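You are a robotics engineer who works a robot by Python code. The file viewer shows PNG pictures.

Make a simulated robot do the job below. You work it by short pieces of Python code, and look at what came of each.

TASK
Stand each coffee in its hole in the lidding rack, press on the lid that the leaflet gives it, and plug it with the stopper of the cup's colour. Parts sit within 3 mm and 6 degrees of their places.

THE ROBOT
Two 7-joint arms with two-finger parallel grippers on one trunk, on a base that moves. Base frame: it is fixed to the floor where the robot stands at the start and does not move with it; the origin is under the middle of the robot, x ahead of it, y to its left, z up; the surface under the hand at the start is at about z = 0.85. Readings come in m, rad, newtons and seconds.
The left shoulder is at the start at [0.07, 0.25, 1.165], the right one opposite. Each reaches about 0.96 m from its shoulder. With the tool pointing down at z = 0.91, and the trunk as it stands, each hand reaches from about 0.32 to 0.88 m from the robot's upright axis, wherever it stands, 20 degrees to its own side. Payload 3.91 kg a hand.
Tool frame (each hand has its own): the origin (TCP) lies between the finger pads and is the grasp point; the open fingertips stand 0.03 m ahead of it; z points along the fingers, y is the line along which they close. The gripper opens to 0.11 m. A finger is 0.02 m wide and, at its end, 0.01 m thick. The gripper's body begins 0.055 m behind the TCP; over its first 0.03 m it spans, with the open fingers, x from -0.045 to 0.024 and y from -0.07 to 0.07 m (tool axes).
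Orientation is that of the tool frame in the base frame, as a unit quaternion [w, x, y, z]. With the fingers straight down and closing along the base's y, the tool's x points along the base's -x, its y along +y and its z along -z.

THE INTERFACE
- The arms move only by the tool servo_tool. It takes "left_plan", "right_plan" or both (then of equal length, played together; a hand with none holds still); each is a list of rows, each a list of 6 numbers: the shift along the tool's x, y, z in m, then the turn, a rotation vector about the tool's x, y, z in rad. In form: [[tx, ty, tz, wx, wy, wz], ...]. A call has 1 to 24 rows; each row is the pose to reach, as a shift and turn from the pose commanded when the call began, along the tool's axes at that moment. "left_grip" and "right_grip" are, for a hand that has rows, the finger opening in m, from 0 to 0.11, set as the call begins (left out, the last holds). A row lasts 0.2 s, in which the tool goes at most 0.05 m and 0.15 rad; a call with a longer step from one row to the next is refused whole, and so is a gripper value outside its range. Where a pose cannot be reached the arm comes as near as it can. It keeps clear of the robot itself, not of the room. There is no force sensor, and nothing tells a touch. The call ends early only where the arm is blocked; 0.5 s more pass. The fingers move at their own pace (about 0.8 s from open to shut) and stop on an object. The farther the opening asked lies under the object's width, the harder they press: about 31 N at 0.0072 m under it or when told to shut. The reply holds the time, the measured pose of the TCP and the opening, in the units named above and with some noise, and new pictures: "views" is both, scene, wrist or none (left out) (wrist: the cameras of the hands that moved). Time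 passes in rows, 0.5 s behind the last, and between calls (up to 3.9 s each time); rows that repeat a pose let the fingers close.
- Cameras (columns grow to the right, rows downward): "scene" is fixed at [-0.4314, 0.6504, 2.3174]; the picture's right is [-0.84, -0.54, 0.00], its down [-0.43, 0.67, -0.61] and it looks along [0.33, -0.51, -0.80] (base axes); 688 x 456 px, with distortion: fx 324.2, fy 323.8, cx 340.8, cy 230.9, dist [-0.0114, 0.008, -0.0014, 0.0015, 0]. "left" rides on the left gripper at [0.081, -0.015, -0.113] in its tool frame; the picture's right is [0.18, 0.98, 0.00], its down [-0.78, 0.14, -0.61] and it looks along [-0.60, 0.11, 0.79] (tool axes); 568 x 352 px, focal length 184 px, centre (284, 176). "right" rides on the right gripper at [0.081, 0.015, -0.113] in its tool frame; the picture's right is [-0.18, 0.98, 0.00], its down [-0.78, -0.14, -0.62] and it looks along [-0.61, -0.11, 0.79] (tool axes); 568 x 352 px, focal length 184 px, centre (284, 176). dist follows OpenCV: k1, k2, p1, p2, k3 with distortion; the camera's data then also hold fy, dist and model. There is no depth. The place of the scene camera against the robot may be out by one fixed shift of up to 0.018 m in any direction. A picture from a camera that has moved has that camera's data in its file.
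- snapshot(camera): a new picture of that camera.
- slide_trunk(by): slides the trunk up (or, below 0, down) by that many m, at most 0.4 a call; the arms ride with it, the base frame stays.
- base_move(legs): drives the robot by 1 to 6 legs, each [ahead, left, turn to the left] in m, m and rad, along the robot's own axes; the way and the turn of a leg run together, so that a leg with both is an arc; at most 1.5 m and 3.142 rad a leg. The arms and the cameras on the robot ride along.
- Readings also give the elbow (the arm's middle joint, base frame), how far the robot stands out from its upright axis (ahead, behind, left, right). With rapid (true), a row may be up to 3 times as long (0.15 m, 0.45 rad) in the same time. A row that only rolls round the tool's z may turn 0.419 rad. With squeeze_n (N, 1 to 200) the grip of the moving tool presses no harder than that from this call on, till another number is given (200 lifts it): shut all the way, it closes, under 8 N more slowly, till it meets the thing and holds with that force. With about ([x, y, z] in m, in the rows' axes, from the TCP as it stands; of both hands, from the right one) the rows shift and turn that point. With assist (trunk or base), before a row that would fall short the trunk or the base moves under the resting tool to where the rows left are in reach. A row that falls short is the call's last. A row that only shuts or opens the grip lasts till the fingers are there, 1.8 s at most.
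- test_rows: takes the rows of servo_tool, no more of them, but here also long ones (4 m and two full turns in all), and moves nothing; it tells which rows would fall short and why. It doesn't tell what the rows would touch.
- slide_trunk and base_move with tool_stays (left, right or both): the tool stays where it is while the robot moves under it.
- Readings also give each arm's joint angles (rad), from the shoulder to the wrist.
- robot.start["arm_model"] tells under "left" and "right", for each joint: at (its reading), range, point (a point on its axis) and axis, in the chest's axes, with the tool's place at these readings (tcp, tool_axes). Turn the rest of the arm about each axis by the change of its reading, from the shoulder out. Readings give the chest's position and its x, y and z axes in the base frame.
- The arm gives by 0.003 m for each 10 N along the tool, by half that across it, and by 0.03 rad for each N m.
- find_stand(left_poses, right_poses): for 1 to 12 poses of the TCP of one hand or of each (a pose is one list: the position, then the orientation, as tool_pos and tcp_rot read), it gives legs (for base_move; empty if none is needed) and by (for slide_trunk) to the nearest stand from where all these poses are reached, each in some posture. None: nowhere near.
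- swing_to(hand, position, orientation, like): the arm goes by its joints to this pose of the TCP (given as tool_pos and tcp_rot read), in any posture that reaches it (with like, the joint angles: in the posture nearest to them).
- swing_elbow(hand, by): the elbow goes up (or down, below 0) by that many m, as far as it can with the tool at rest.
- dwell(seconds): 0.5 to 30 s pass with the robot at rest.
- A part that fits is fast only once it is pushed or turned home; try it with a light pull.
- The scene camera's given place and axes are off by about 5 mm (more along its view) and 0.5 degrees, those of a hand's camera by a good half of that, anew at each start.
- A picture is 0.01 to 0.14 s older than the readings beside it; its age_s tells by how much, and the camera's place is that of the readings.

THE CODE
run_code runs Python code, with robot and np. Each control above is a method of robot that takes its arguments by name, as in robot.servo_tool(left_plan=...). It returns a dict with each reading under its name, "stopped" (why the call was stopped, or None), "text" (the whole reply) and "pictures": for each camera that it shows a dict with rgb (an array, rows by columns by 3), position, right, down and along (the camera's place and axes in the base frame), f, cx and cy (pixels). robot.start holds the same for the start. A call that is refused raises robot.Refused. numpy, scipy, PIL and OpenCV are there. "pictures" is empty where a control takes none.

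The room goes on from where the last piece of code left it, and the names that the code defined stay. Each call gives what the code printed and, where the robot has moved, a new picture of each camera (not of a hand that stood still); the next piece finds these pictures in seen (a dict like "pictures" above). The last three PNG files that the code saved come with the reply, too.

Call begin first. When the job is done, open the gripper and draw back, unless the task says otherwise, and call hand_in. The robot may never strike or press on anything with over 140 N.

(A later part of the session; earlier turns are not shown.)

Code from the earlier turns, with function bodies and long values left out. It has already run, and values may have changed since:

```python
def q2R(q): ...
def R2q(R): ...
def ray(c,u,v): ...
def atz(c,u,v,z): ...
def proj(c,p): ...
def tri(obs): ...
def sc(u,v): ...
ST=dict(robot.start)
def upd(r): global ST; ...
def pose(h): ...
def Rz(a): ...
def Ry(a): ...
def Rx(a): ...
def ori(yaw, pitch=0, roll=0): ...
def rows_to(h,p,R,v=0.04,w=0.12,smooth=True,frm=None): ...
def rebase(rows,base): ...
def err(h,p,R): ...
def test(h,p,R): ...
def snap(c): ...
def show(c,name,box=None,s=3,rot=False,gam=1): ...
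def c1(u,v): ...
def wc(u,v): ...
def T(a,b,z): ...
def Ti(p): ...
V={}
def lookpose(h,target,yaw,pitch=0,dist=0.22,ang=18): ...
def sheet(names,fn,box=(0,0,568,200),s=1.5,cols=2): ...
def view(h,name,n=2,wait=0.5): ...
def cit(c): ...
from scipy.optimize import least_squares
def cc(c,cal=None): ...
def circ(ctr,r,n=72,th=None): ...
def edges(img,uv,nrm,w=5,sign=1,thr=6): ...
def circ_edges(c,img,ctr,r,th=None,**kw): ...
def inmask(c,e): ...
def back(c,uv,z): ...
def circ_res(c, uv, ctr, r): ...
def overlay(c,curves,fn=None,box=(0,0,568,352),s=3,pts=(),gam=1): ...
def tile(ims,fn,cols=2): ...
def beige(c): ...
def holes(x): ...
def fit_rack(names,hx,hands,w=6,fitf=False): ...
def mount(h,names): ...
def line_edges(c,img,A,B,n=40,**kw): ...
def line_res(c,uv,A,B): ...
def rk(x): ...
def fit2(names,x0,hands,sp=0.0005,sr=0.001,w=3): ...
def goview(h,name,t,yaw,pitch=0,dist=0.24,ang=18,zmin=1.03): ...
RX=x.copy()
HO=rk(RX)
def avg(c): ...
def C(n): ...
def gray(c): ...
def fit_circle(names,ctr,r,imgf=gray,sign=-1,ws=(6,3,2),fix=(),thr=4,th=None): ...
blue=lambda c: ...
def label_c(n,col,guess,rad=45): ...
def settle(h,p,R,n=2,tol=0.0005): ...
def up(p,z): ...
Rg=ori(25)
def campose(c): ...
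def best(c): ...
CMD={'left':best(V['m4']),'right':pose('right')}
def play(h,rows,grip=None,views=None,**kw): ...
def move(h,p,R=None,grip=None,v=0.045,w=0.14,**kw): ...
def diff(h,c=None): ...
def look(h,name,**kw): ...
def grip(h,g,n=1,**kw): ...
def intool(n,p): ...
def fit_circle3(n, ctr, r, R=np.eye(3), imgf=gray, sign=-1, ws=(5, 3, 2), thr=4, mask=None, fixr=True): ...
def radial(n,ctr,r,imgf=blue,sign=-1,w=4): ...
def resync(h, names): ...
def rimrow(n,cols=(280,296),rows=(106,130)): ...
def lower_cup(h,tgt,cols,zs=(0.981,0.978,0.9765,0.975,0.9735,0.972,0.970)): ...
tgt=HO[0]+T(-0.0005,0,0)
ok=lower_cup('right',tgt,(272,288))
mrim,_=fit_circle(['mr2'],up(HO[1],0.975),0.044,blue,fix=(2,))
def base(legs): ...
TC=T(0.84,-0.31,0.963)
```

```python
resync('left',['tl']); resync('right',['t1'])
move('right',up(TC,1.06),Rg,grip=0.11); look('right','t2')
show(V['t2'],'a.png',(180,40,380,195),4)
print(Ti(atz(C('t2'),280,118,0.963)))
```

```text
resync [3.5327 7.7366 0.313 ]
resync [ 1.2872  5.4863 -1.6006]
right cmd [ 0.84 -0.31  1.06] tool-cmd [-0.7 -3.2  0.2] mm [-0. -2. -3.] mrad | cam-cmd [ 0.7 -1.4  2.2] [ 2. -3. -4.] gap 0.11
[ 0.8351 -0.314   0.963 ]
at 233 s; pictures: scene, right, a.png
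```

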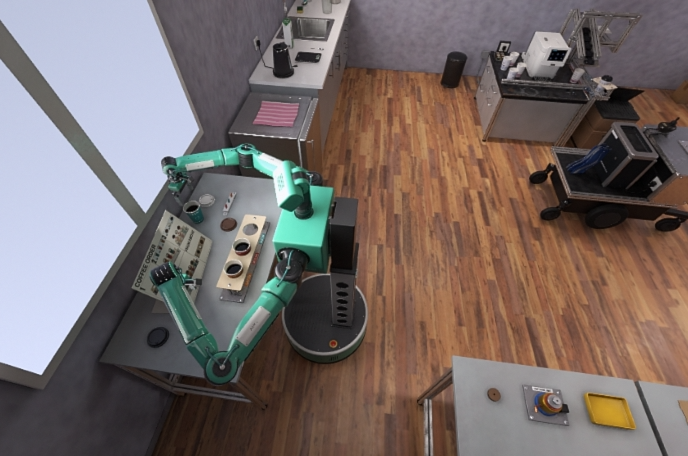

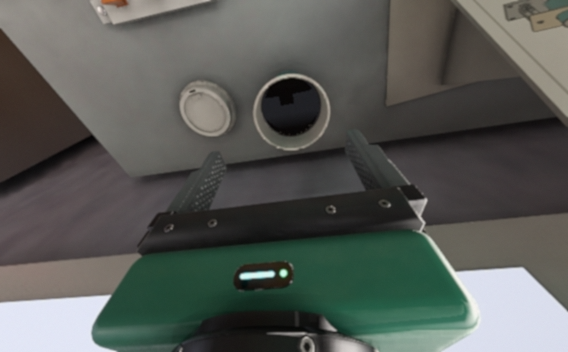

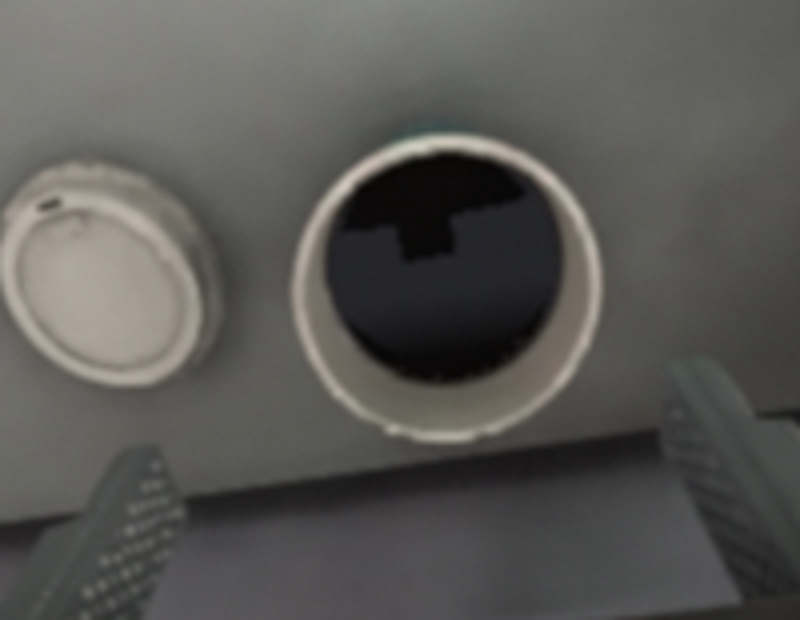

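```python
tc,tr=fit_circle(['t2'],atz(C('t2'),292,112,0.9633),0.044,blue,fix=(2,))
move('right',up(tc,1.01),Rg,v=0.02); look('right','t3')
tc,tr=fit_circle(['t2','t3'],tc,0.044,blue,fix=(2,))
resync('right',['t2','t3'])
move('right',up(tc,0.967),Rg,v=0.02,grip=0.105); c=look('right','t4'); print(intool('t4',tc),rimrow('t4',(272,288)))
overlay(C('t4'),[circ(tc,0.044)],'a.png',box=(170,60,400,220),s=4);
```

```text
fit [ 0.8354 -0.301   0.9633] 0.0444 [(72, 0.09)]
right cmd [ 0.8354 -0.301   1.01  ] tool-cmd [ 3.1 -0.7 -0.3] mm [-0. -2. -3.] mrad | cam-cmd [ 3.9 -1.   0.1] [-1. -4. -2.] gap 0.11
fit [ 0.8357 -0.301   0.9633] 0.0442 [(72, 0.22), (72, 0.35)]
resync [ 1.7446 -1.575   0.5631]
right cmd [ 0.8357 -0.301   0.967 ] tool-cmd [-0.2 -0.5 -3. ] mm [-2.  2.  1.] mrad | cam-cmd [ 0.8  0.2 -0.5] [-5.  3.  2.] gap 0.1051
[0.0003 0.0001 0.0019] 116.74850090535722
at 236 s; pictures: scene, right, a.png
```

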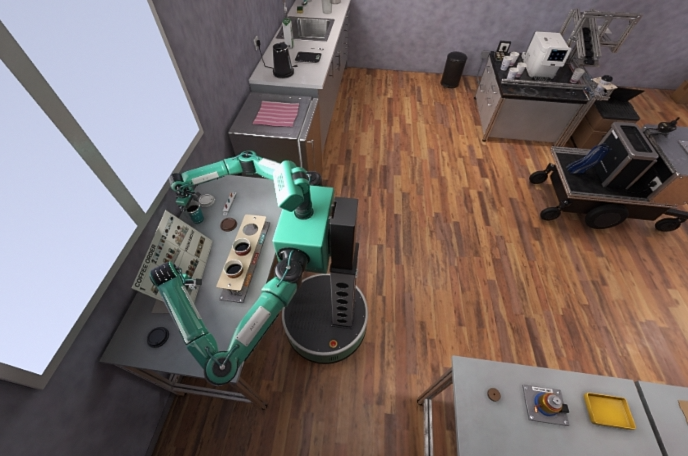

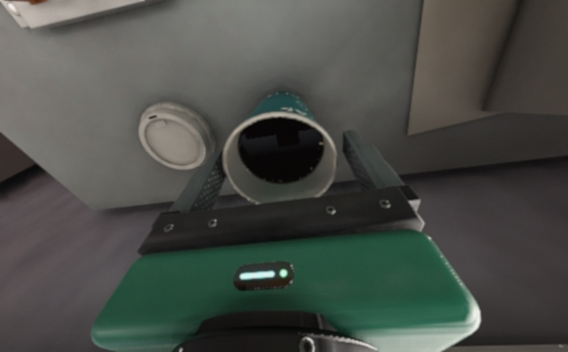

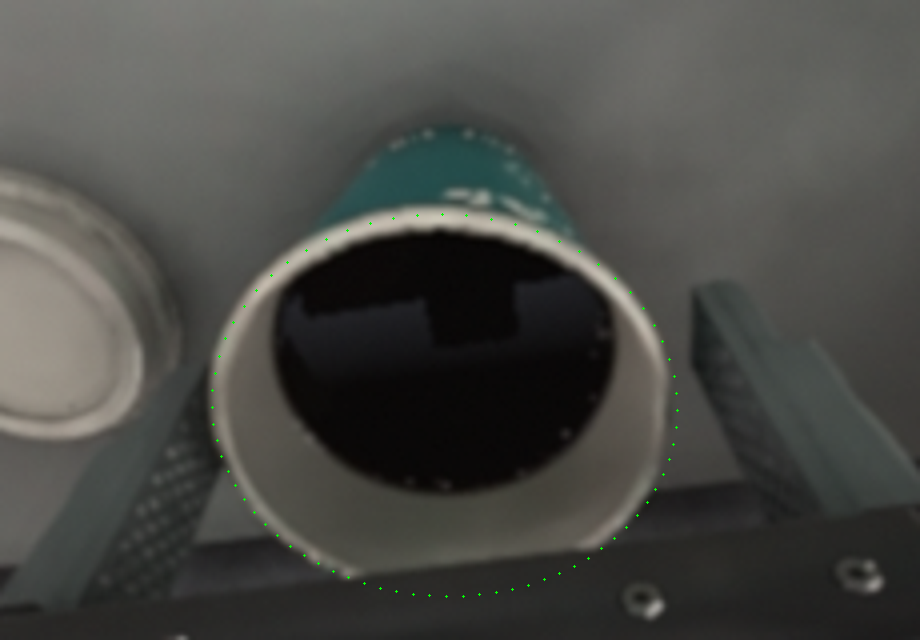

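```python
grip('right',0.092,2,squeeze_n=12)
grip('right',0.07,4,squeeze_n=12); look('right','t5',wait=0.5)
move('right',up(tc,0.98),Rg,v=0.005); look('right','t6',wait=1.0)
rr=[rimrow(n,(272,288)) for n in('t4','t5','t6')]; print(rr)
assert abs(rr[2]-rr[1])<0.7
move('right',up(tc,1.09),Rg,v=0.022); look('right','t7'); print(rimrow('t7',(272,288)))
assert abs(rimrow('t7',(272,288))-rr[1])<0.8
move('right',up(HO[2],1.09),Rg,v=0.026); look('right','t8',wait=1.0); print(rimrow('t8',(272,288)))
move('right',up(HO[2],1.06),Rg,v=0.02); look('right','t9')
tile([overlay(C(n),[circ(h,RX[5]) for h in HO]+[circ(mrim,0.044)],box=(150,30,470,215),s=3) for n in['t8','t9']],'a.png',2)
```

```text
right cmd [ 0.8357 -0.301   0.967 ] tool-cmd [-0.4 -0.9 -2.6] mm [-2.  0.  3.] mrad | cam-cmd [-0.2 -0.1 -0.4] [ 0. -3.  3.] gap 0.0802
right cmd [ 0.8357 -0.301   0.98  ] tool-cmd [-2.2  0.8  1.4] mm [-3.  3.  3.] mrad | cam-cmd [-0.8  1.8  1. ] [-3. -0.  4.] gap 0.0793
[np.float64(116.74850090535722), np.float64(116.2650767573345), np.float64(116.33443214508806)]
right cmd [ 0.8357 -0.301   1.09  ] tool-cmd [-1.3 -0.1 -0.5] mm [-3.  3.  3.] mrad | cam-cmd [-1.6 -0.2  1.4] [-2.  2.  3.] gap 0.0793
116.1581706749717
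right cmd [ 0.4776 -0.2084  1.09  ] tool-cmd [-2.1 -0.7  1.1] mm [-3.  3.  3.] mrad | cam-cmd [-1.2 -0.4 -0.2] [-4.  1.  4.] gap 0.0793
117.07538530887012
right cmd [ 0.4776 -0.2084  1.06  ] tool-cmd [-1.7 -1.  -0.6] mm [-3.  3.  3.] mrad | cam-cmd [ 0.2 -2.   1.3] [-4. -0.  2.] gap 0.0793
at 251 s; pictures: scene, right, a.png
```

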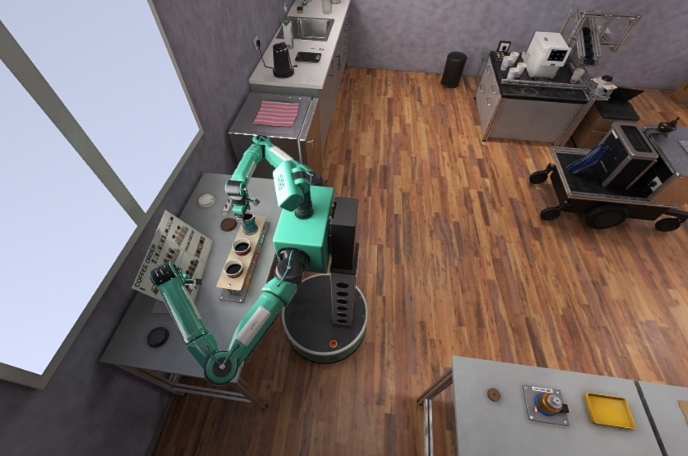

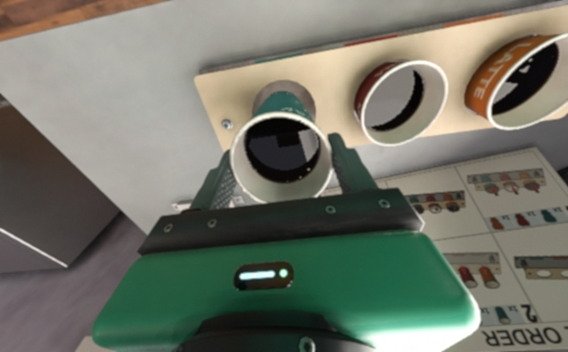

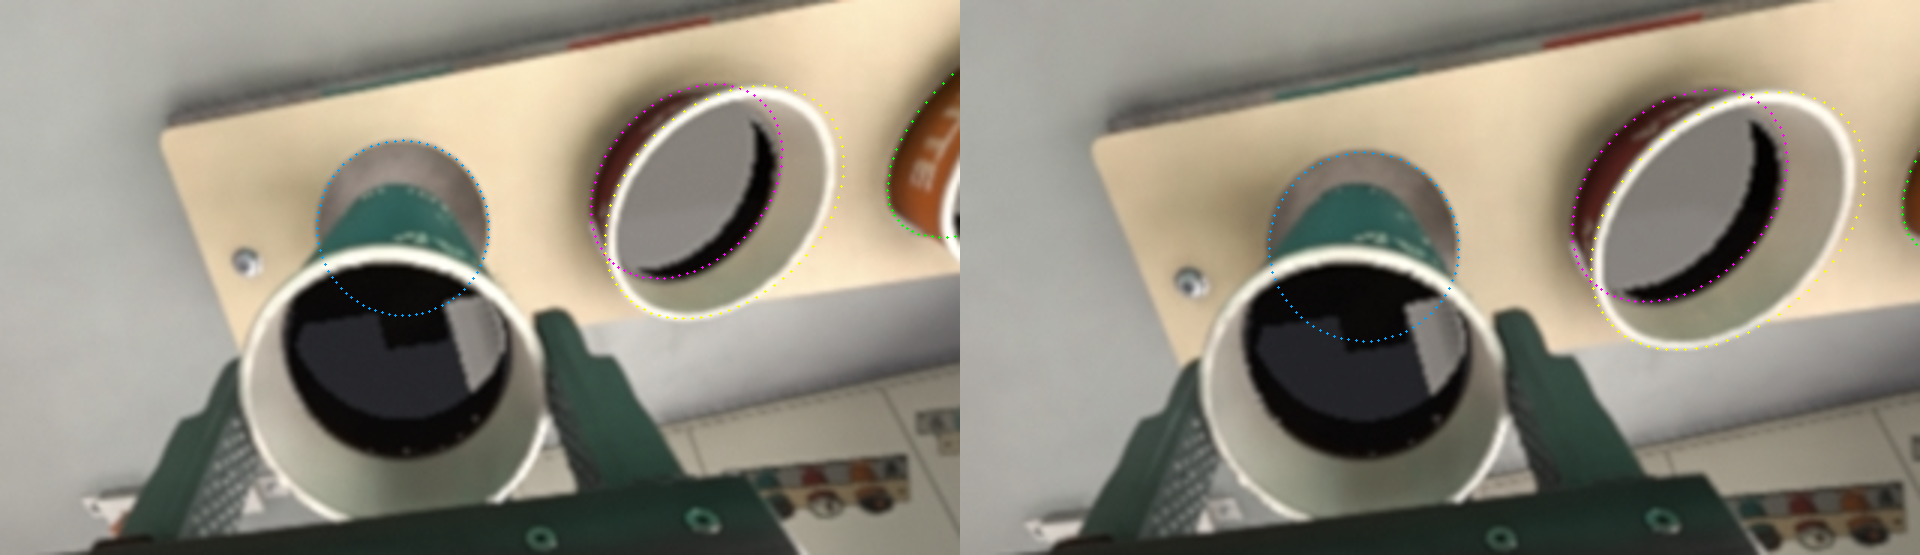

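```python
tgt=HO[2]+T(0.001,0.001,0)
ok=lower_cup('right',tgt,(272,288)); print(ok)
def width(n,row=150,rng=(215,350)):
    im=V[n]['rgb'][row-2:row+3,rng[0]:rng[1]].astype(float).mean((0,2)); return im
if ok:
    grip('right',0.07,3,squeeze_n=3); look('right','t11',wait=1.0)
    grip('right',0.094,4,squeeze_n=3); look('right','t12',wait=1.0)
    grip('right',0.08,4,squeeze_n=4); look('right','t13',wait=1.5)
    grip('right',0.094,4,squeeze_n=4); look('right','t14',wait=1.0)
    grip('right',0.104,2,squeeze_n=12); diff('right')
    move('right',up(tgt,1.04),Rg,v=0.02); look('right','tr0')
    trim,_=fit_circle(['tr0'],up(HO[2],0.975),0.044,blue,fix=(2,)); print(Ti(trim-HO[2])); radial('tr0',trim,0.044)
    tile([overlay(C(n),[circ(trim,0.044)],box=(200,70,360,215),s=4) for n in['t','t11','t12','t13','t14','tr0']],'a.png',3)
```

```text
right cmd [ 0.4786 -0.2074  0.99  ] tool-cmd [-2.3  1.8  1.3] mm [-3.  3.  3.] mrad | cam-cmd [-1.2 -0.3  1.3] [-5.  0.  2.] gap 0.0793
right cmd [ 0.4786 -0.2074  0.981 ] tool-cmd [-0.   0.9 -1.1] mm [-3.  3.  3.] mrad | cam-cmd [-0.2 -0.1 -0.3] [-3.  2.  3.] gap 0.0793
0.981 0.03
right cmd [ 0.4786 -0.2074  0.978 ] tool-cmd [-0.7  0.7  1.1] mm [-3.  3.  3.] mrad | cam-cmd [-0.4 -1.6  1.4] [-4.  0.  2.] gap 0.0794
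0.978 -0.01
right cmd [ 0.4786 -0.2074  0.9765] tool-cmd [-0.8  1.   2.6] mm [-3.  3.  1.] mrad | cam-cmd [-0.5 -1.3  2.9] [-5.  0.  2.] gap 0.0795
0.9765 0.01
right cmd [ 0.4786 -0.2074  0.975 ] tool-cmd [ 0.3 -0.4  2.1] mm [-3.  3.  1.] mrad | cam-cmd [-0.5  0.2  3.1] [-3. -1.  3.] gap 0.0798
0.975 0.06
right cmd [ 0.4786 -0.2074  0.9735] tool-cmd [-0.5 -0.3  2.4] mm [-2.  0.  3.] mrad | cam-cmd [-0.3 -0.8  3.1] [-4. -1.  2.] gap 0.0797
0.9735 0.88
True
right cmd [ 0.4786 -0.2074  0.9735] tool-cmd [-2.9  0.4  1.3] mm [-1.  4.  5.] mrad | cam-cmd [-1.4  0.1  2. ] [-2.  3.  4.] gap 0.0833
right cmd [ 0.4786 -0.2074  0.9735] tool-cmd [-1.8 -0.1 -1. ] mm [-3.  7.  5.] mrad | cam-cmd [-0.7  0.3  0.5] [-3.  6.  5.] gap 0.0946
right cmd [ 0.4786 -0.2074  0.9735] tool-cmd [-1.8 -0.5 -1.1] mm [-2.  0.  3.] mrad | cam-cmd [ 0.2 -0.8  0.4] [-3. -1.  6.] gap 0.0853
right cmd [ 0.4786 -0.2074  0.9735] tool-cmd [-1.8  0.2 -0.7] mm [-3.  3.  3.] mrad | cam-cmd [ 0.1 -0.6 -0.6] [-2.  1.  3.] gap 0.0941
right cmd [ 0.4786 -0.2074  0.9735] tool-cmd [-1.8 -0.3 -1.2] mm [1. 6. 3.] mrad gap 0.1045
right cmd [ 0.4786 -0.2074  1.04  ] tool-cmd [-1.1 -1.   0.3] mm [1. 6. 3.] mrad | cam-cmd [ 0.1 -1.4  2.4] [-0.  2.  5.] gap 0.1045
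fit [ 0.4766 -0.2076  0.975 ] 0.0439 [(72, 0.39)]
[-0.001   0.0009  0.0369]
tr0 r,da,db,c2,s2 mm [43.83  0.01  0.19  0.7   0.  ] 72
at 272 s; pictures: scene, right, a.png
```

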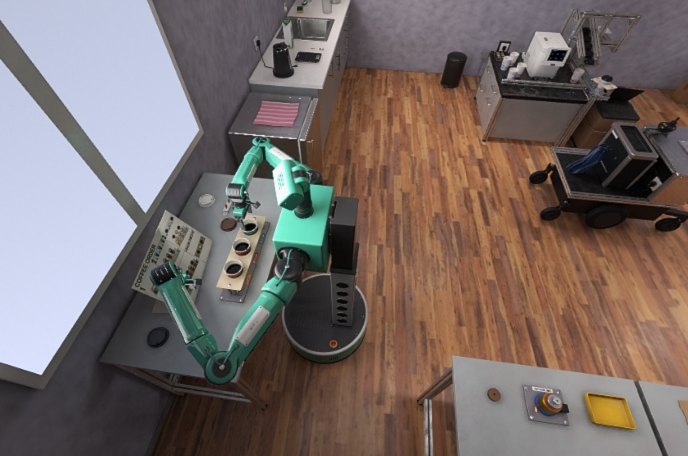

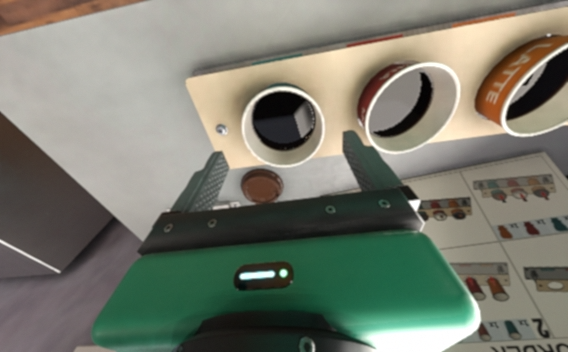

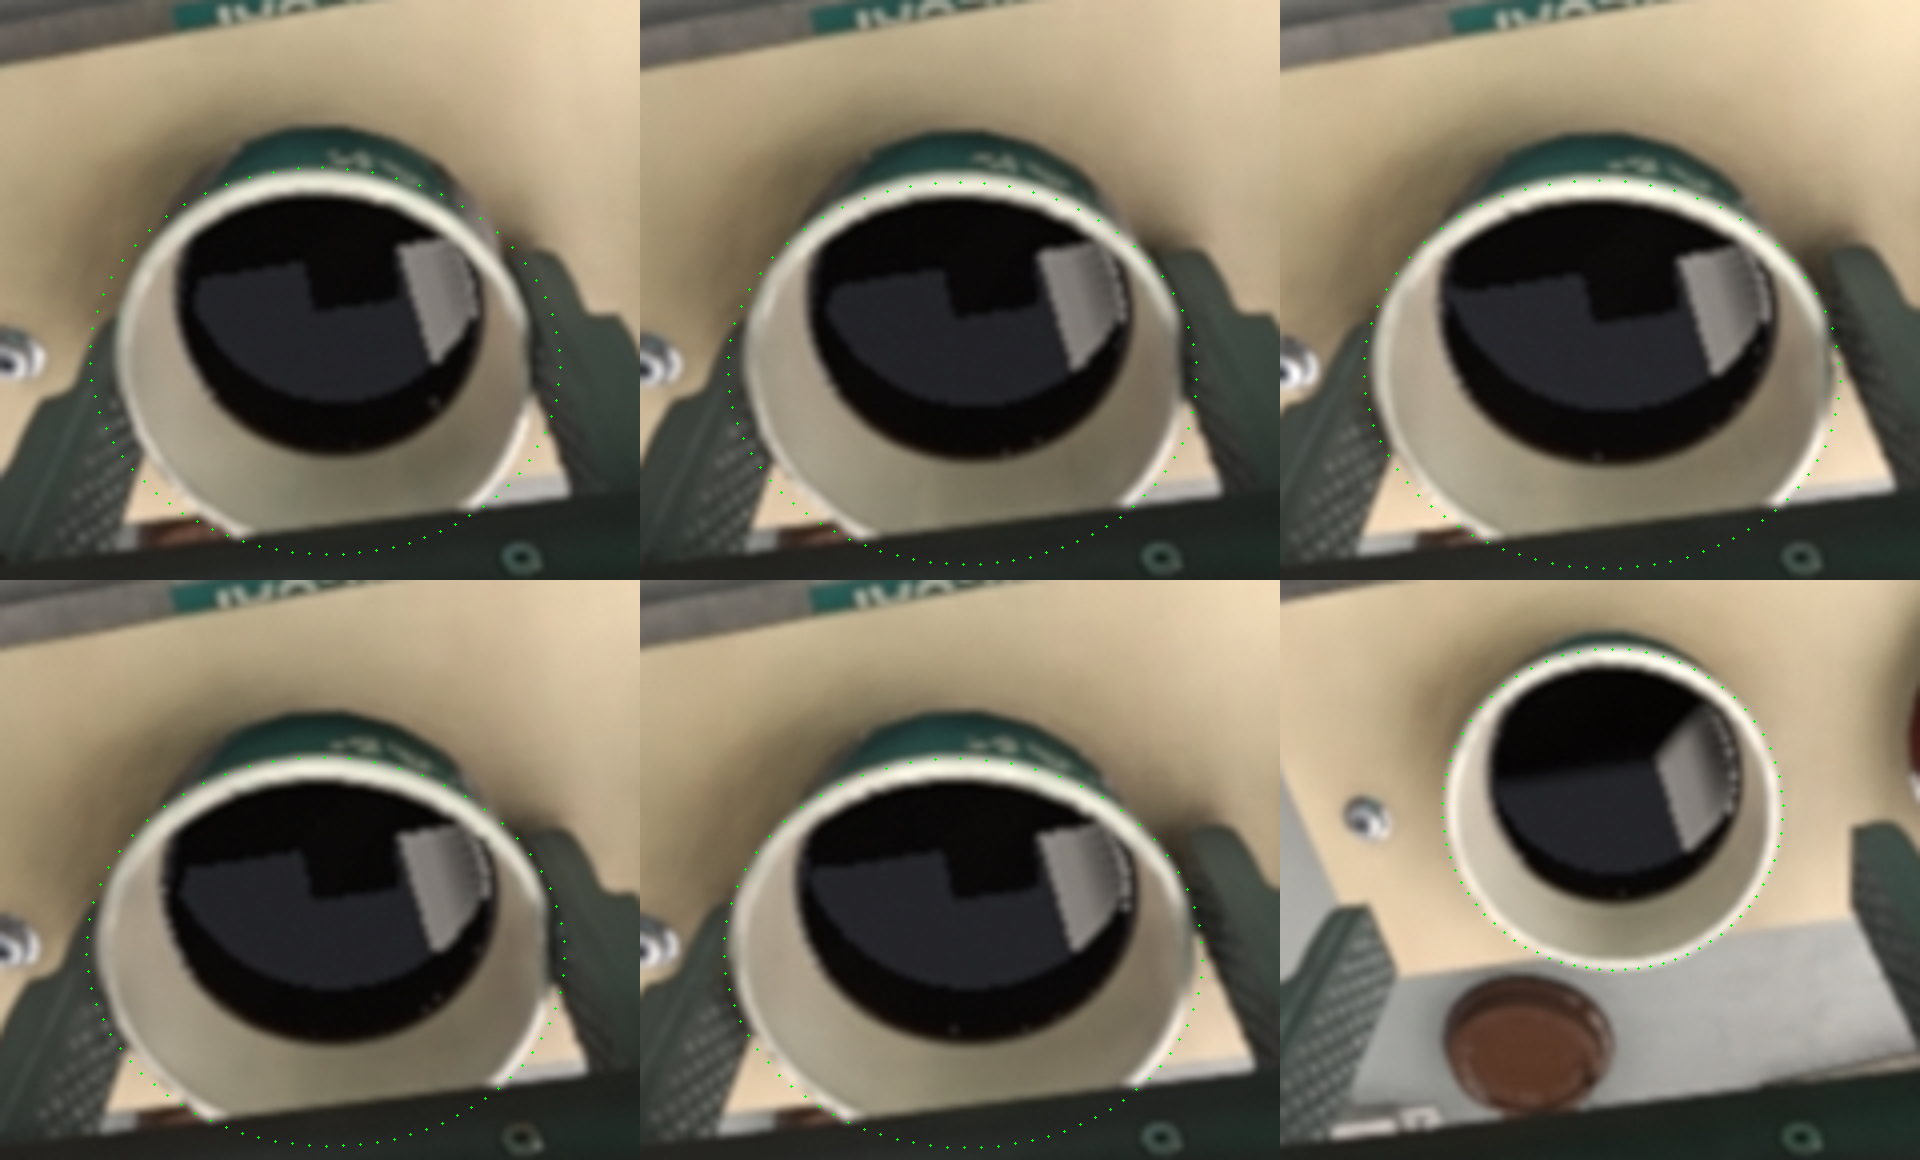

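```python
def ease(i,name):
    t=HO[i]+T(0.0007,0.0005,0)
    move('right',up(t,1.03),Rg,grip=0.104,squeeze_n=12)
    move('right',up(t,0.98),Rg,v=0.02); look('right','t')
    grip('right',0.094,2)
    grip('right',0.08,5,squeeze_n=3.5); upd(robot.dwell(seconds=1.5)); diff('right')
    grip('right',0.094,5,squeeze_n=3); upd(robot.dwell(seconds=1.0)); diff('right')
    grip('right',0.104,2,squeeze_n=12)
    move('right',up(t,1.04),Rg,v=0.02); look('right',name)
    rim,_=fit_circle([name],up(HO[i],0.975),0.044,blue,fix=(2,)); print(Ti(rim-HO[i])); radial(name,rim,0.044); return rim
mrim=ease(1,'mr3'); orim=ease(0,'or1')
tile([overlay(C(n),[circ(r_,0.044)],box=(200,70,360,195),s=5) for n,r_ in[('mr3',mrim),('or1',orim)]],'a.png',2)
```

```text
right cmd [ 0.4795 -0.0804  0.98  ] tool-cmd [-2.2 -0.9  2.9] mm [1. 6. 3.] mrad | cam-cmd [ 0.3 -1.4  2. ] [1. 2. 6.] gap 0.1045
right cmd [ 0.4795 -0.0804  0.98  ] tool-cmd [-2.7 -1.1  2.6] mm [0. 2. 3.] mrad gap 0.0847
right cmd [ 0.4795 -0.0804  0.98  ] tool-cmd [-2.4 -1.2  2.8] mm [-1.  4.  3.] mrad gap 0.0935
right cmd [ 0.4795 -0.0804  1.04  ] tool-cmd [-3.3 -0.3 -0.3] mm [-1.  4.  3.] mrad | cam-cmd [-1.  1.  1.] [-0.  3.  4.] gap 0.1036
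fit [ 0.479  -0.0814  0.975 ] 0.0441 [(72, 0.53)]
[ 0.0002 -0.0005  0.0369]
mr3 r,da,db,c2,s2 mm [44.07  0.17  0.06  0.85 -0.1 ] 72
right cmd [0.4808 0.0472 0.98  ] tool-cmd [-3.4 -1.6  1.3] mm [-1.  4.  3.] mrad | cam-cmd [-3.1 -1.1  2.9] [-3.  2.  4.] gap 0.1036
right cmd [0.4808 0.0472 0.98  ] tool-cmd [-3.4 -2.2  1.9] mm [1. 4. 3.] mrad gap 0.0834
right cmd [0.4808 0.0472 0.98  ] tool-cmd [-3.2 -2.3  2. ] mm [-1.  4.  3.] mrad gap 0.0937
right cmd [0.4808 0.0472 1.04  ] tool-cmd [-2.8  0.   0.6] mm [-1.  6.  3.] mrad | cam-cmd [-2.1 -1.9  0.8] [-2.  4.  5.] gap 0.1036
fit [0.4797 0.0462 0.975 ] 0.044 [(72, 0.41)]
[-0.0003 -0.0005  0.0369]
or1 r,da,db,c2,s2 mm [43.79  0.16  0.17  1.01 -0.08] 72
at 298 s; pictures: scene, right, a.png
```

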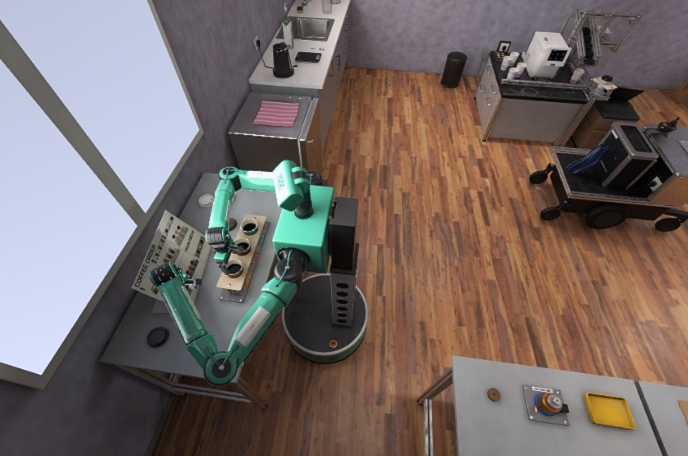

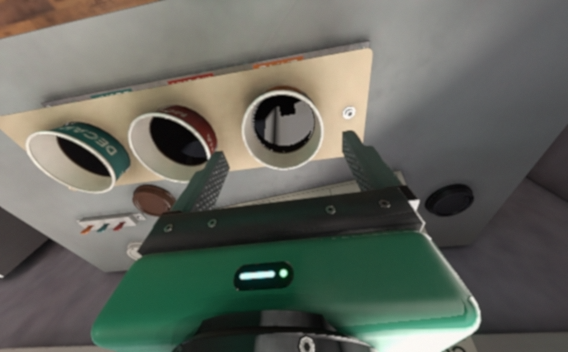

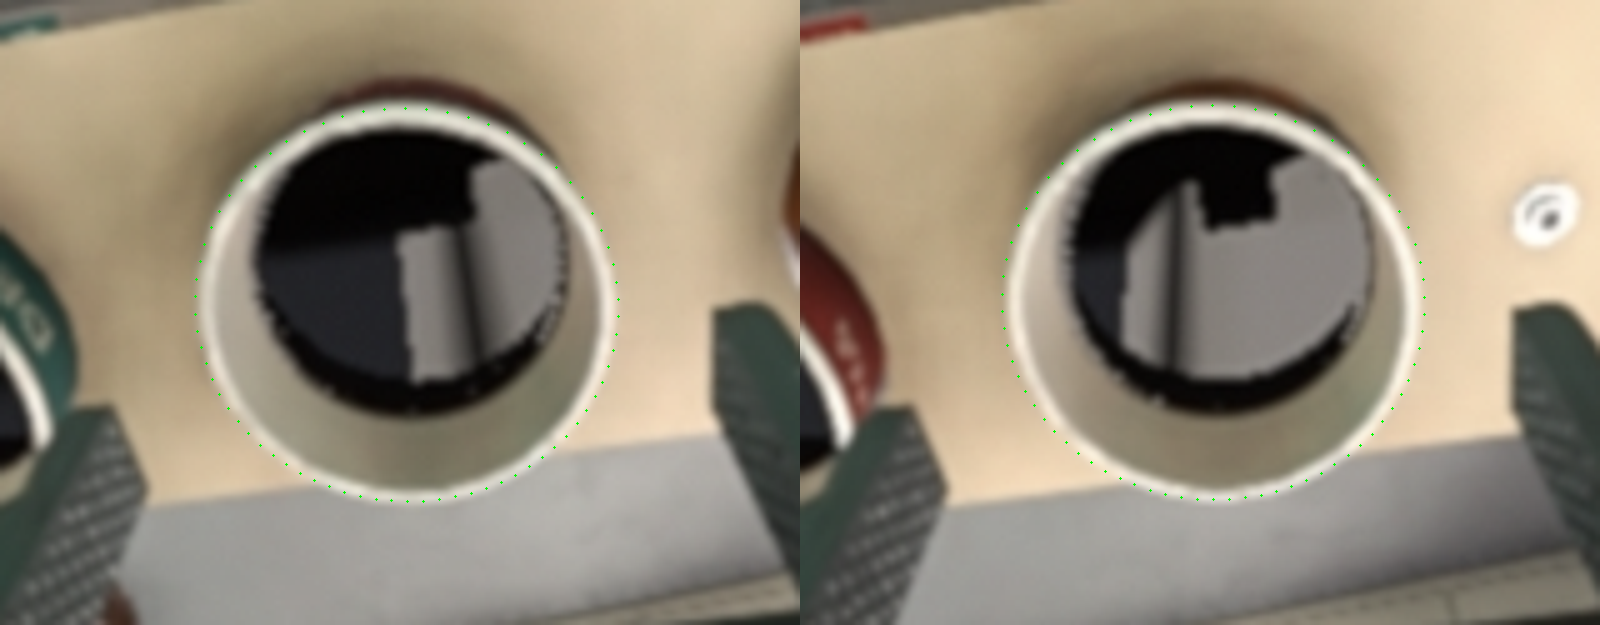

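```python
resync('right',['mr3','or1'])
BL=atz(C('t1'),337,89,0.865); print(Ti(BL))
move('right',T(0.55,-0.25,1.06),Rg)
move('right',up(BL,1.0),ori(25)); look('right','b0')
move('right',up(BL,0.93),ori(25)); look('right','b1')
move('right',up(BL,1.0),ori(-65)); look('right','b2')
move('right',up(BL,0.93),ori(-65)); look('right','b3')
tile([overlay(C(n),[],box=(215,50,345,170),s=6,gam=.8) for n in['b0','b1','b2','b3']],'a.png',2)
```

```text
resync [-2.2849 -0.2787  0.5267]
[ 0.6418 -0.2865  0.865 ]
right cmd [ 0.6418 -0.2865  1.    ] tool-cmd [-0.3  1.   3.7] mm [ 3. -3. -3.] mrad | cam-cmd [-0.3  0.4  3.6] [ 2. -5. -4.] gap 0.1036
right cmd [ 0.6418 -0.2865  0.93  ] tool-cmd [-0.   1.6  1.7] mm [ 3. -3. -3.] mrad | cam-cmd [ 1.2 -0.6  2.3] [ 3. -2. -2.] gap 0.1036
right cmd [ 0.6418 -0.2865  1.    ] tool-cmd [ 0.1 -0.9  0.8] mm [-1.  2.  6.] mrad | cam-cmd [ 0.8 -1.1  1.9] [-2.  1.  5.] gap 0.1036
right cmd [ 0.6418 -0.2865  0.93  ] tool-cmd [ 0.5  2.7 -0.3] mm [-2. -4. -4.] mrad | cam-cmd [-0.6  2.9 -0.5] [-1. -4. -4.] gap 0.1036
at 310 s; pictures: scene, right, a.png
```

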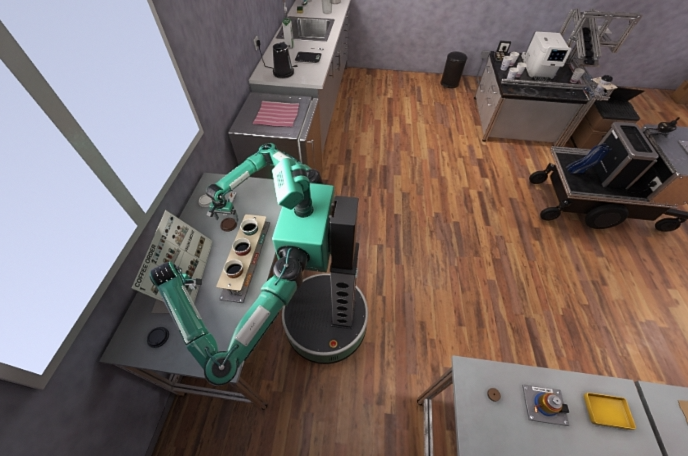

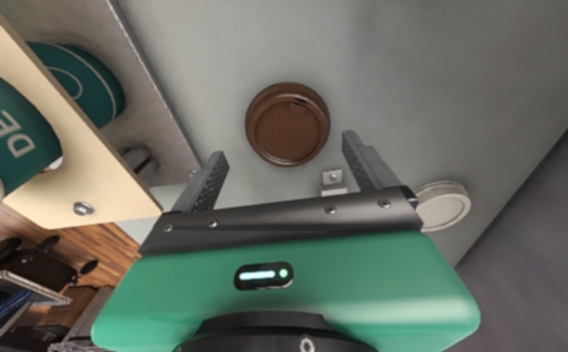

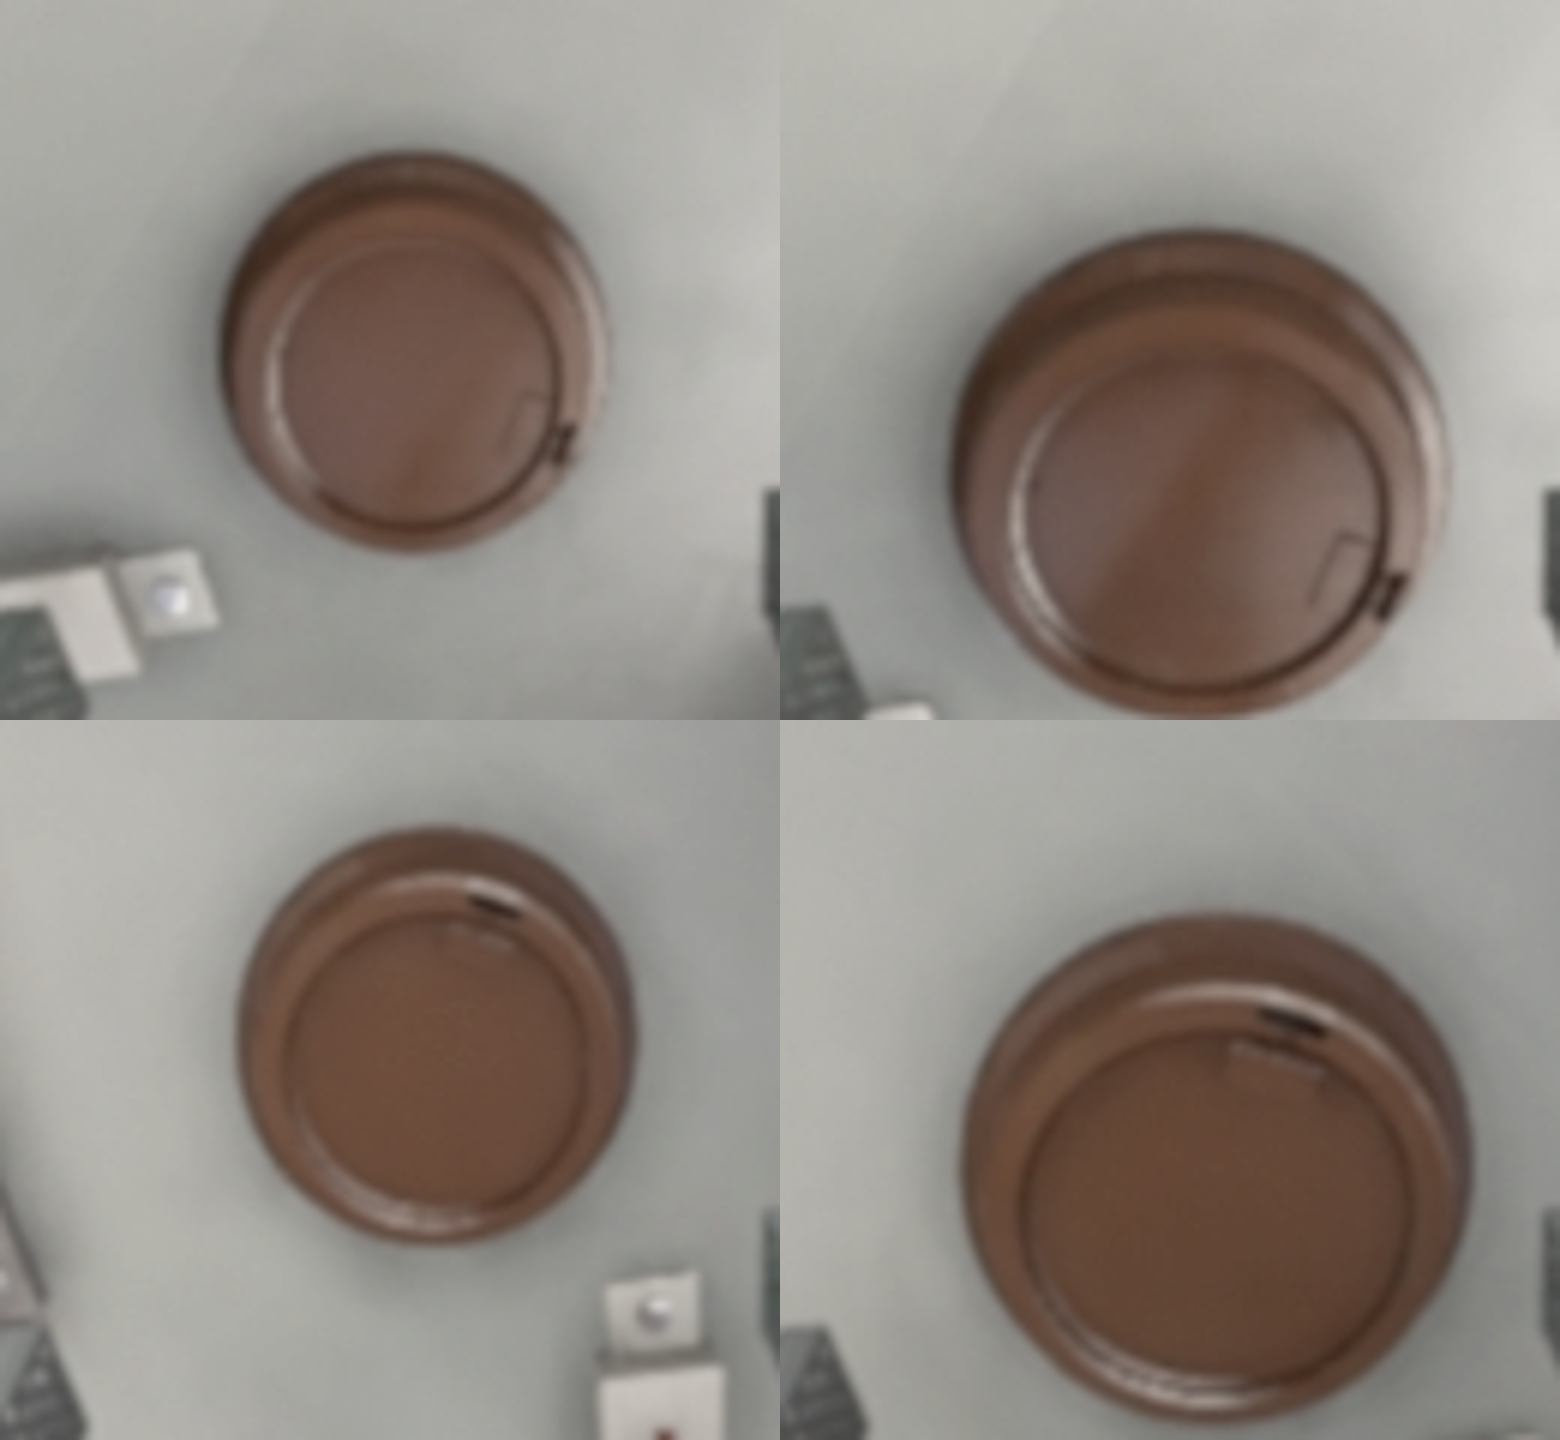

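```python
from scipy.spatial import ConvexHull
def lidpts(ctr,prof,R=np.eye(3),n=120):
    return np.vstack([np.array(ctr)+circ([0,0,z],r,n)@R.T for r,z in prof])
def hull_edges(c,img,P3,w,sign,thr=4,n=80,mask=None):
    uv=proj(c,P3); H_=uv[ConvexHull(uv).vertices]; H_=np.vstack([H_,H_[:1]])
    s=np.r_[0,np.cumsum(np.linalg.norm(np.diff(H_,axis=0),axis=1))]; t=np.arange(n)*s[-1]/n
    f=lambda t:np.c_[np.interp(t%s[-1],s,H_[:,0]),np.interp(t%s[-1],s,H_[:,1])]
    p=f(t); d=f(t+1.5)-f(t-1.5); nn=np.c_[d[:,1],-d[:,0]]; nn/=np.linalg.norm(nn,axis=1)[:,None]; nn*=np.sign((nn*(p-p.mean(0))).sum(1))[:,None]
    e,ok=edges(img,p,nn,w=w,sign=sign,thr=thr)
    ok&=~(inmask(c,e) if mask is None else mask(e))
    return e[ok],nn[ok]
def hull_res(c,P3,e,nn): return (e*nn).sum(1)-(nn@proj(c,P3).T).max(1)
def fit_hull(names,model,x0,imgf,sign,ws=(6,3,2),prior=None,thr=4,mask=None,verbose=True):
    x=np.array(x0,float)
    for w in ws:
        obs=[(C(n),*hull_edges(C(n),imgf(V[n]),model(x),w,sign,thr,mask=mask)) for n in names]
        def f(y):
            P3=model(y); r=[hull_res(c,P3,e,nn) for c,e,nn in obs]
            if prior: r.append(prior(y))
            return np.concatenate(r)
        x=least_squares(f,x,loss='cauchy',f_scale=0.5,x_scale=0.001).x
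    if verbose: print([(len(e),round(float(np.median(np.abs(hull_res(c,model(x),e,nn)))),2)) for c,e,nn in obs if len(e)])
    return x
redness=lambda c:(c['rgb'][...,1].astype(float)+c['rgb'][...,2])-1.2*c['rgb'][...,0]
mod=lambda x:lidpts([x[0],x[1],x[2]],[(x[3],0),(x[3],x[4]),(x[5],x[6])])
x=fit_hull(['b0','b1','b2','b3','t1','r5','r1','o2','o0'],mod,[BL[0],BL[1],0.85,0.046,0.007,0.040,0.018],blue,1)
print(Ti(x[:3]),x[3:])
def z6(u,v,k): return (215+(u-780*(k%2))/6-.5,50+(v-720*(k//2))/6-.5)
p,e=tri([(C('b0'),*z6(565,444,0)),(C('b1'),*z6(1393,597,1)),(C('b2'),*z6(494,907,2)),(C('b3'),*z6(1292,1023,3))]); d=Ti(p-x[:3]); print(Ti(p),e,np.hypot(*d[:2]),np.degrees(np.arctan2(d[1],d[0])))
def around(n,p,r=60):
    u=proj(C(n),p)[0]; return (int(u[0]-r),int(u[1]-r),int(u[0]+r),int(u[1]+r))
tile([overlay(C(n),[circ(x[:3],x[3]),circ(x[:3]+[0,0,x[4]],x[3]),circ(x[:3]+[0,0,x[6]],x[5])],box=around(n,x[:3]+[0,0,.01],50),s=5,gam=.8) for n in['b1','b3','t1','r5','r1','o2']],'a.png',3)
xb=x.copy(); sipb=p
```

```text
[(80, 0.16), (80, 0.65), (80, 0.47), (80, 0.65), (80, 0.29), (80, 0.53), (80, 0.17), (80, 0.57), (56, 0.22)]
[ 0.6483 -0.2857  0.8488] [0.0466 0.0036 0.0414 0.0157]
[ 0.665  -0.2523  0.8694] [array([ 0.3, -0. ]), array([-0.7,  0.1]), array([-0.5, -0.9]), array([0.5, 0.8])] 0.03731164435324645 63.46672214638967
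at 310 s; pictures: a.png
```

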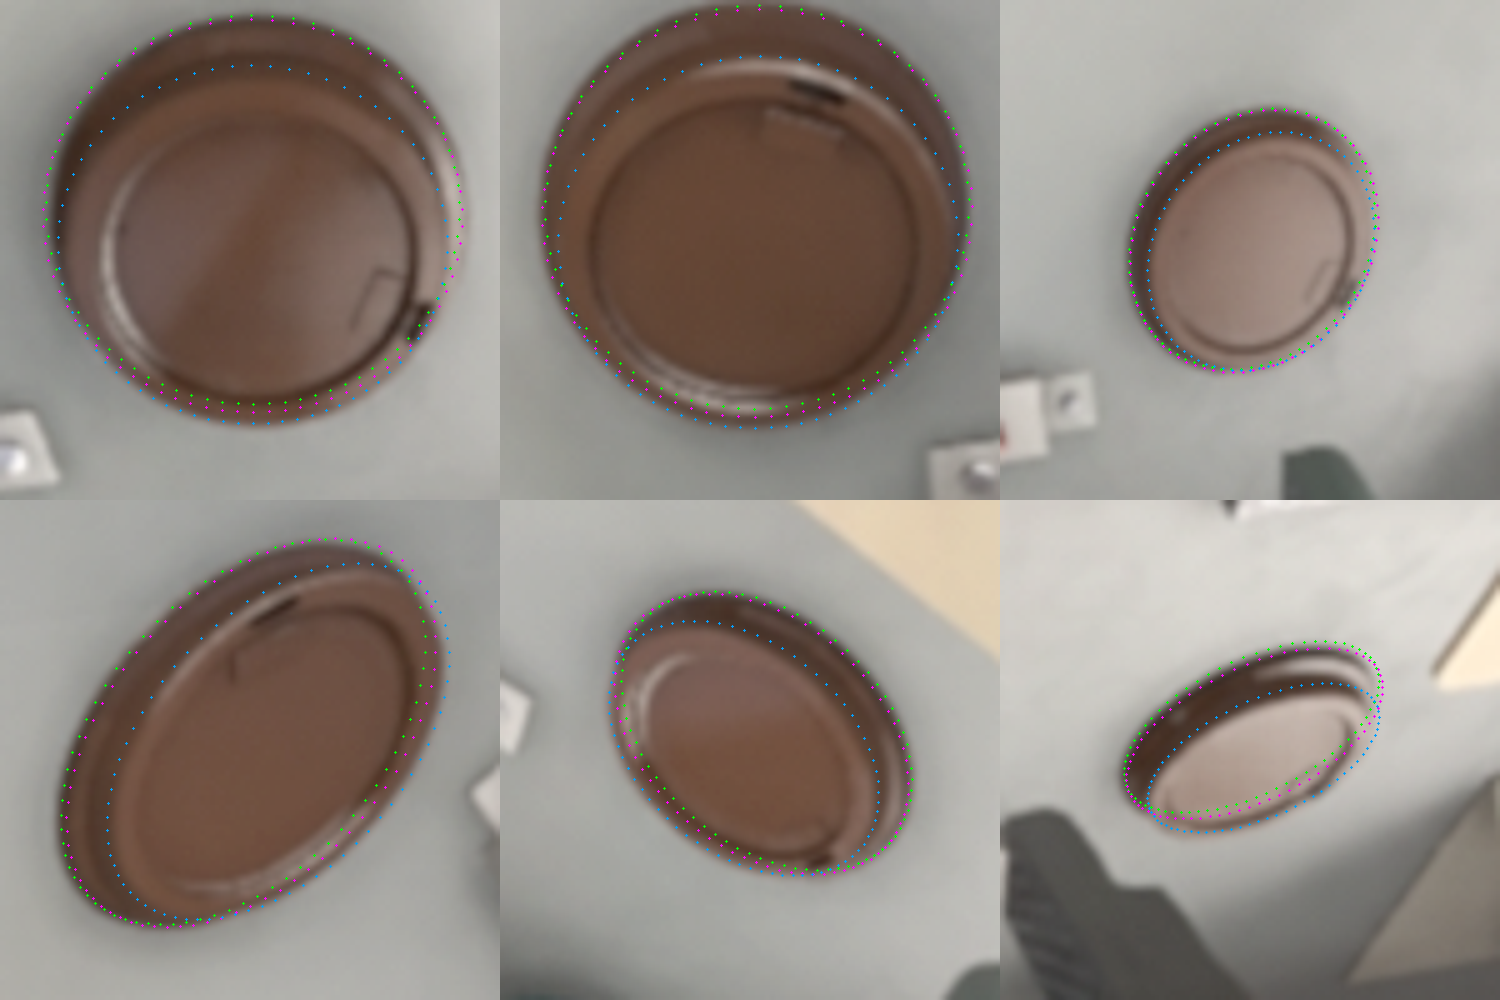

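```python
for u,v in [(120,560),(195,548),(218,625)]: print(Ti(atz(C('b0'),*z6(u,v,0),0.852)))
x=fit_hull(['b0','b1','b2','b3'],mod,xb,blue,1,prior=lambda y:np.r_[(y[2]-0.8495)/0.0005,(y[4]-0.005)/0.001]); print(Ti(x[:3]),x[3:])
xb=x; BL=x[:3].copy()
PROF=[(x[3],0),(x[3],x[4]),(x[5],x[6])]
sp=[atz(C(n),*uv,0.8675) for n,uv in[('b0',z6(565,444,0)),('b1',z6(1393,597,1)),('b2',z6(494,907,2)),('b3',z6(1292,1023,3))]]
for p in sp:
    d=p-BL; print(np.hypot(*d[:2]),np.degrees(np.arctan2(d[1],d[0])))
Rb=ori(88.5-180)
resync('right',['b1','b2','b3'])
print(test('right',up(BL,0.883),Rb))
move('right',up(BL,0.93),Rb,grip=0.11,squeeze_n=12); look('right','b4')
move('right',up(BL,0.905),Rb,v=0.015); look('right','b5')
def lidfit(names,ctr,imgf=blue,sign=1,freez=False,**kw):
    m=lambda y:lidpts([y[0],y[1],y[2] if freez else ctr[2]],PROF)
    y=fit_hull(names,m,ctr if freez else ctr[:2],imgf,sign,**kw); p=np.r_[y[:2],y[2] if freez else ctr[2]]
    print(names,'lid',Ti(p),'in tool',intool(names[-1],p)); return p
p4=lidfit(['b4'],BL); p5=lidfit(['b5'],BL)
overlay(C('b5'),[lidpts(p5,PROF)],'a.png',box=(170,60,400,220),s=5);
```

```text
[ 0.6838 -0.3718  0.852 ]
[ 0.6839 -0.351   0.852 ]
[ 0.708  -0.3518  0.852 ]
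[(80, 0.3), (80, 0.17), (80, 0.79), (80, 0.28)]
[ 0.6481 -0.2846  0.8495] [0.0464 0.005  0.0413 0.0164]
0.036594926784083284 86.14555866785886
0.03787383109650962 86.5495040178643
0.03543229998077967 85.60002490748879
0.036550102086313985 87.96131405651673
resync [0.3487 0.7505 0.988 ]
every row is in reach
right cmd [ 0.6481 -0.2846  0.93  ] tool-cmd [ 0.2 -1.6 -1.4] mm [2. 1. 1.] mrad | cam-cmd [-0.7 -1.4 -0.5] [1. 1. 2.] gap 0.1099
right cmd [ 0.6481 -0.2846  0.905 ] tool-cmd [ 0.3 -1.7 -1.8] mm [2. 1. 1.] mrad | cam-cmd [ 0.5 -1.  -1.4] [1. 1. 2.] gap 0.1099
[(80, 0.16)]
['b4'] lid [ 0.6479 -0.2856  0.8495] in tool [ 0.0005 -0.0001  0.0796]
[(80, 0.24)]
['b5'] lid [ 0.6494 -0.2856  0.8495] in tool [0.0007 0.0007 0.0539]
at 313 s; pictures: scene, right, a.png
```

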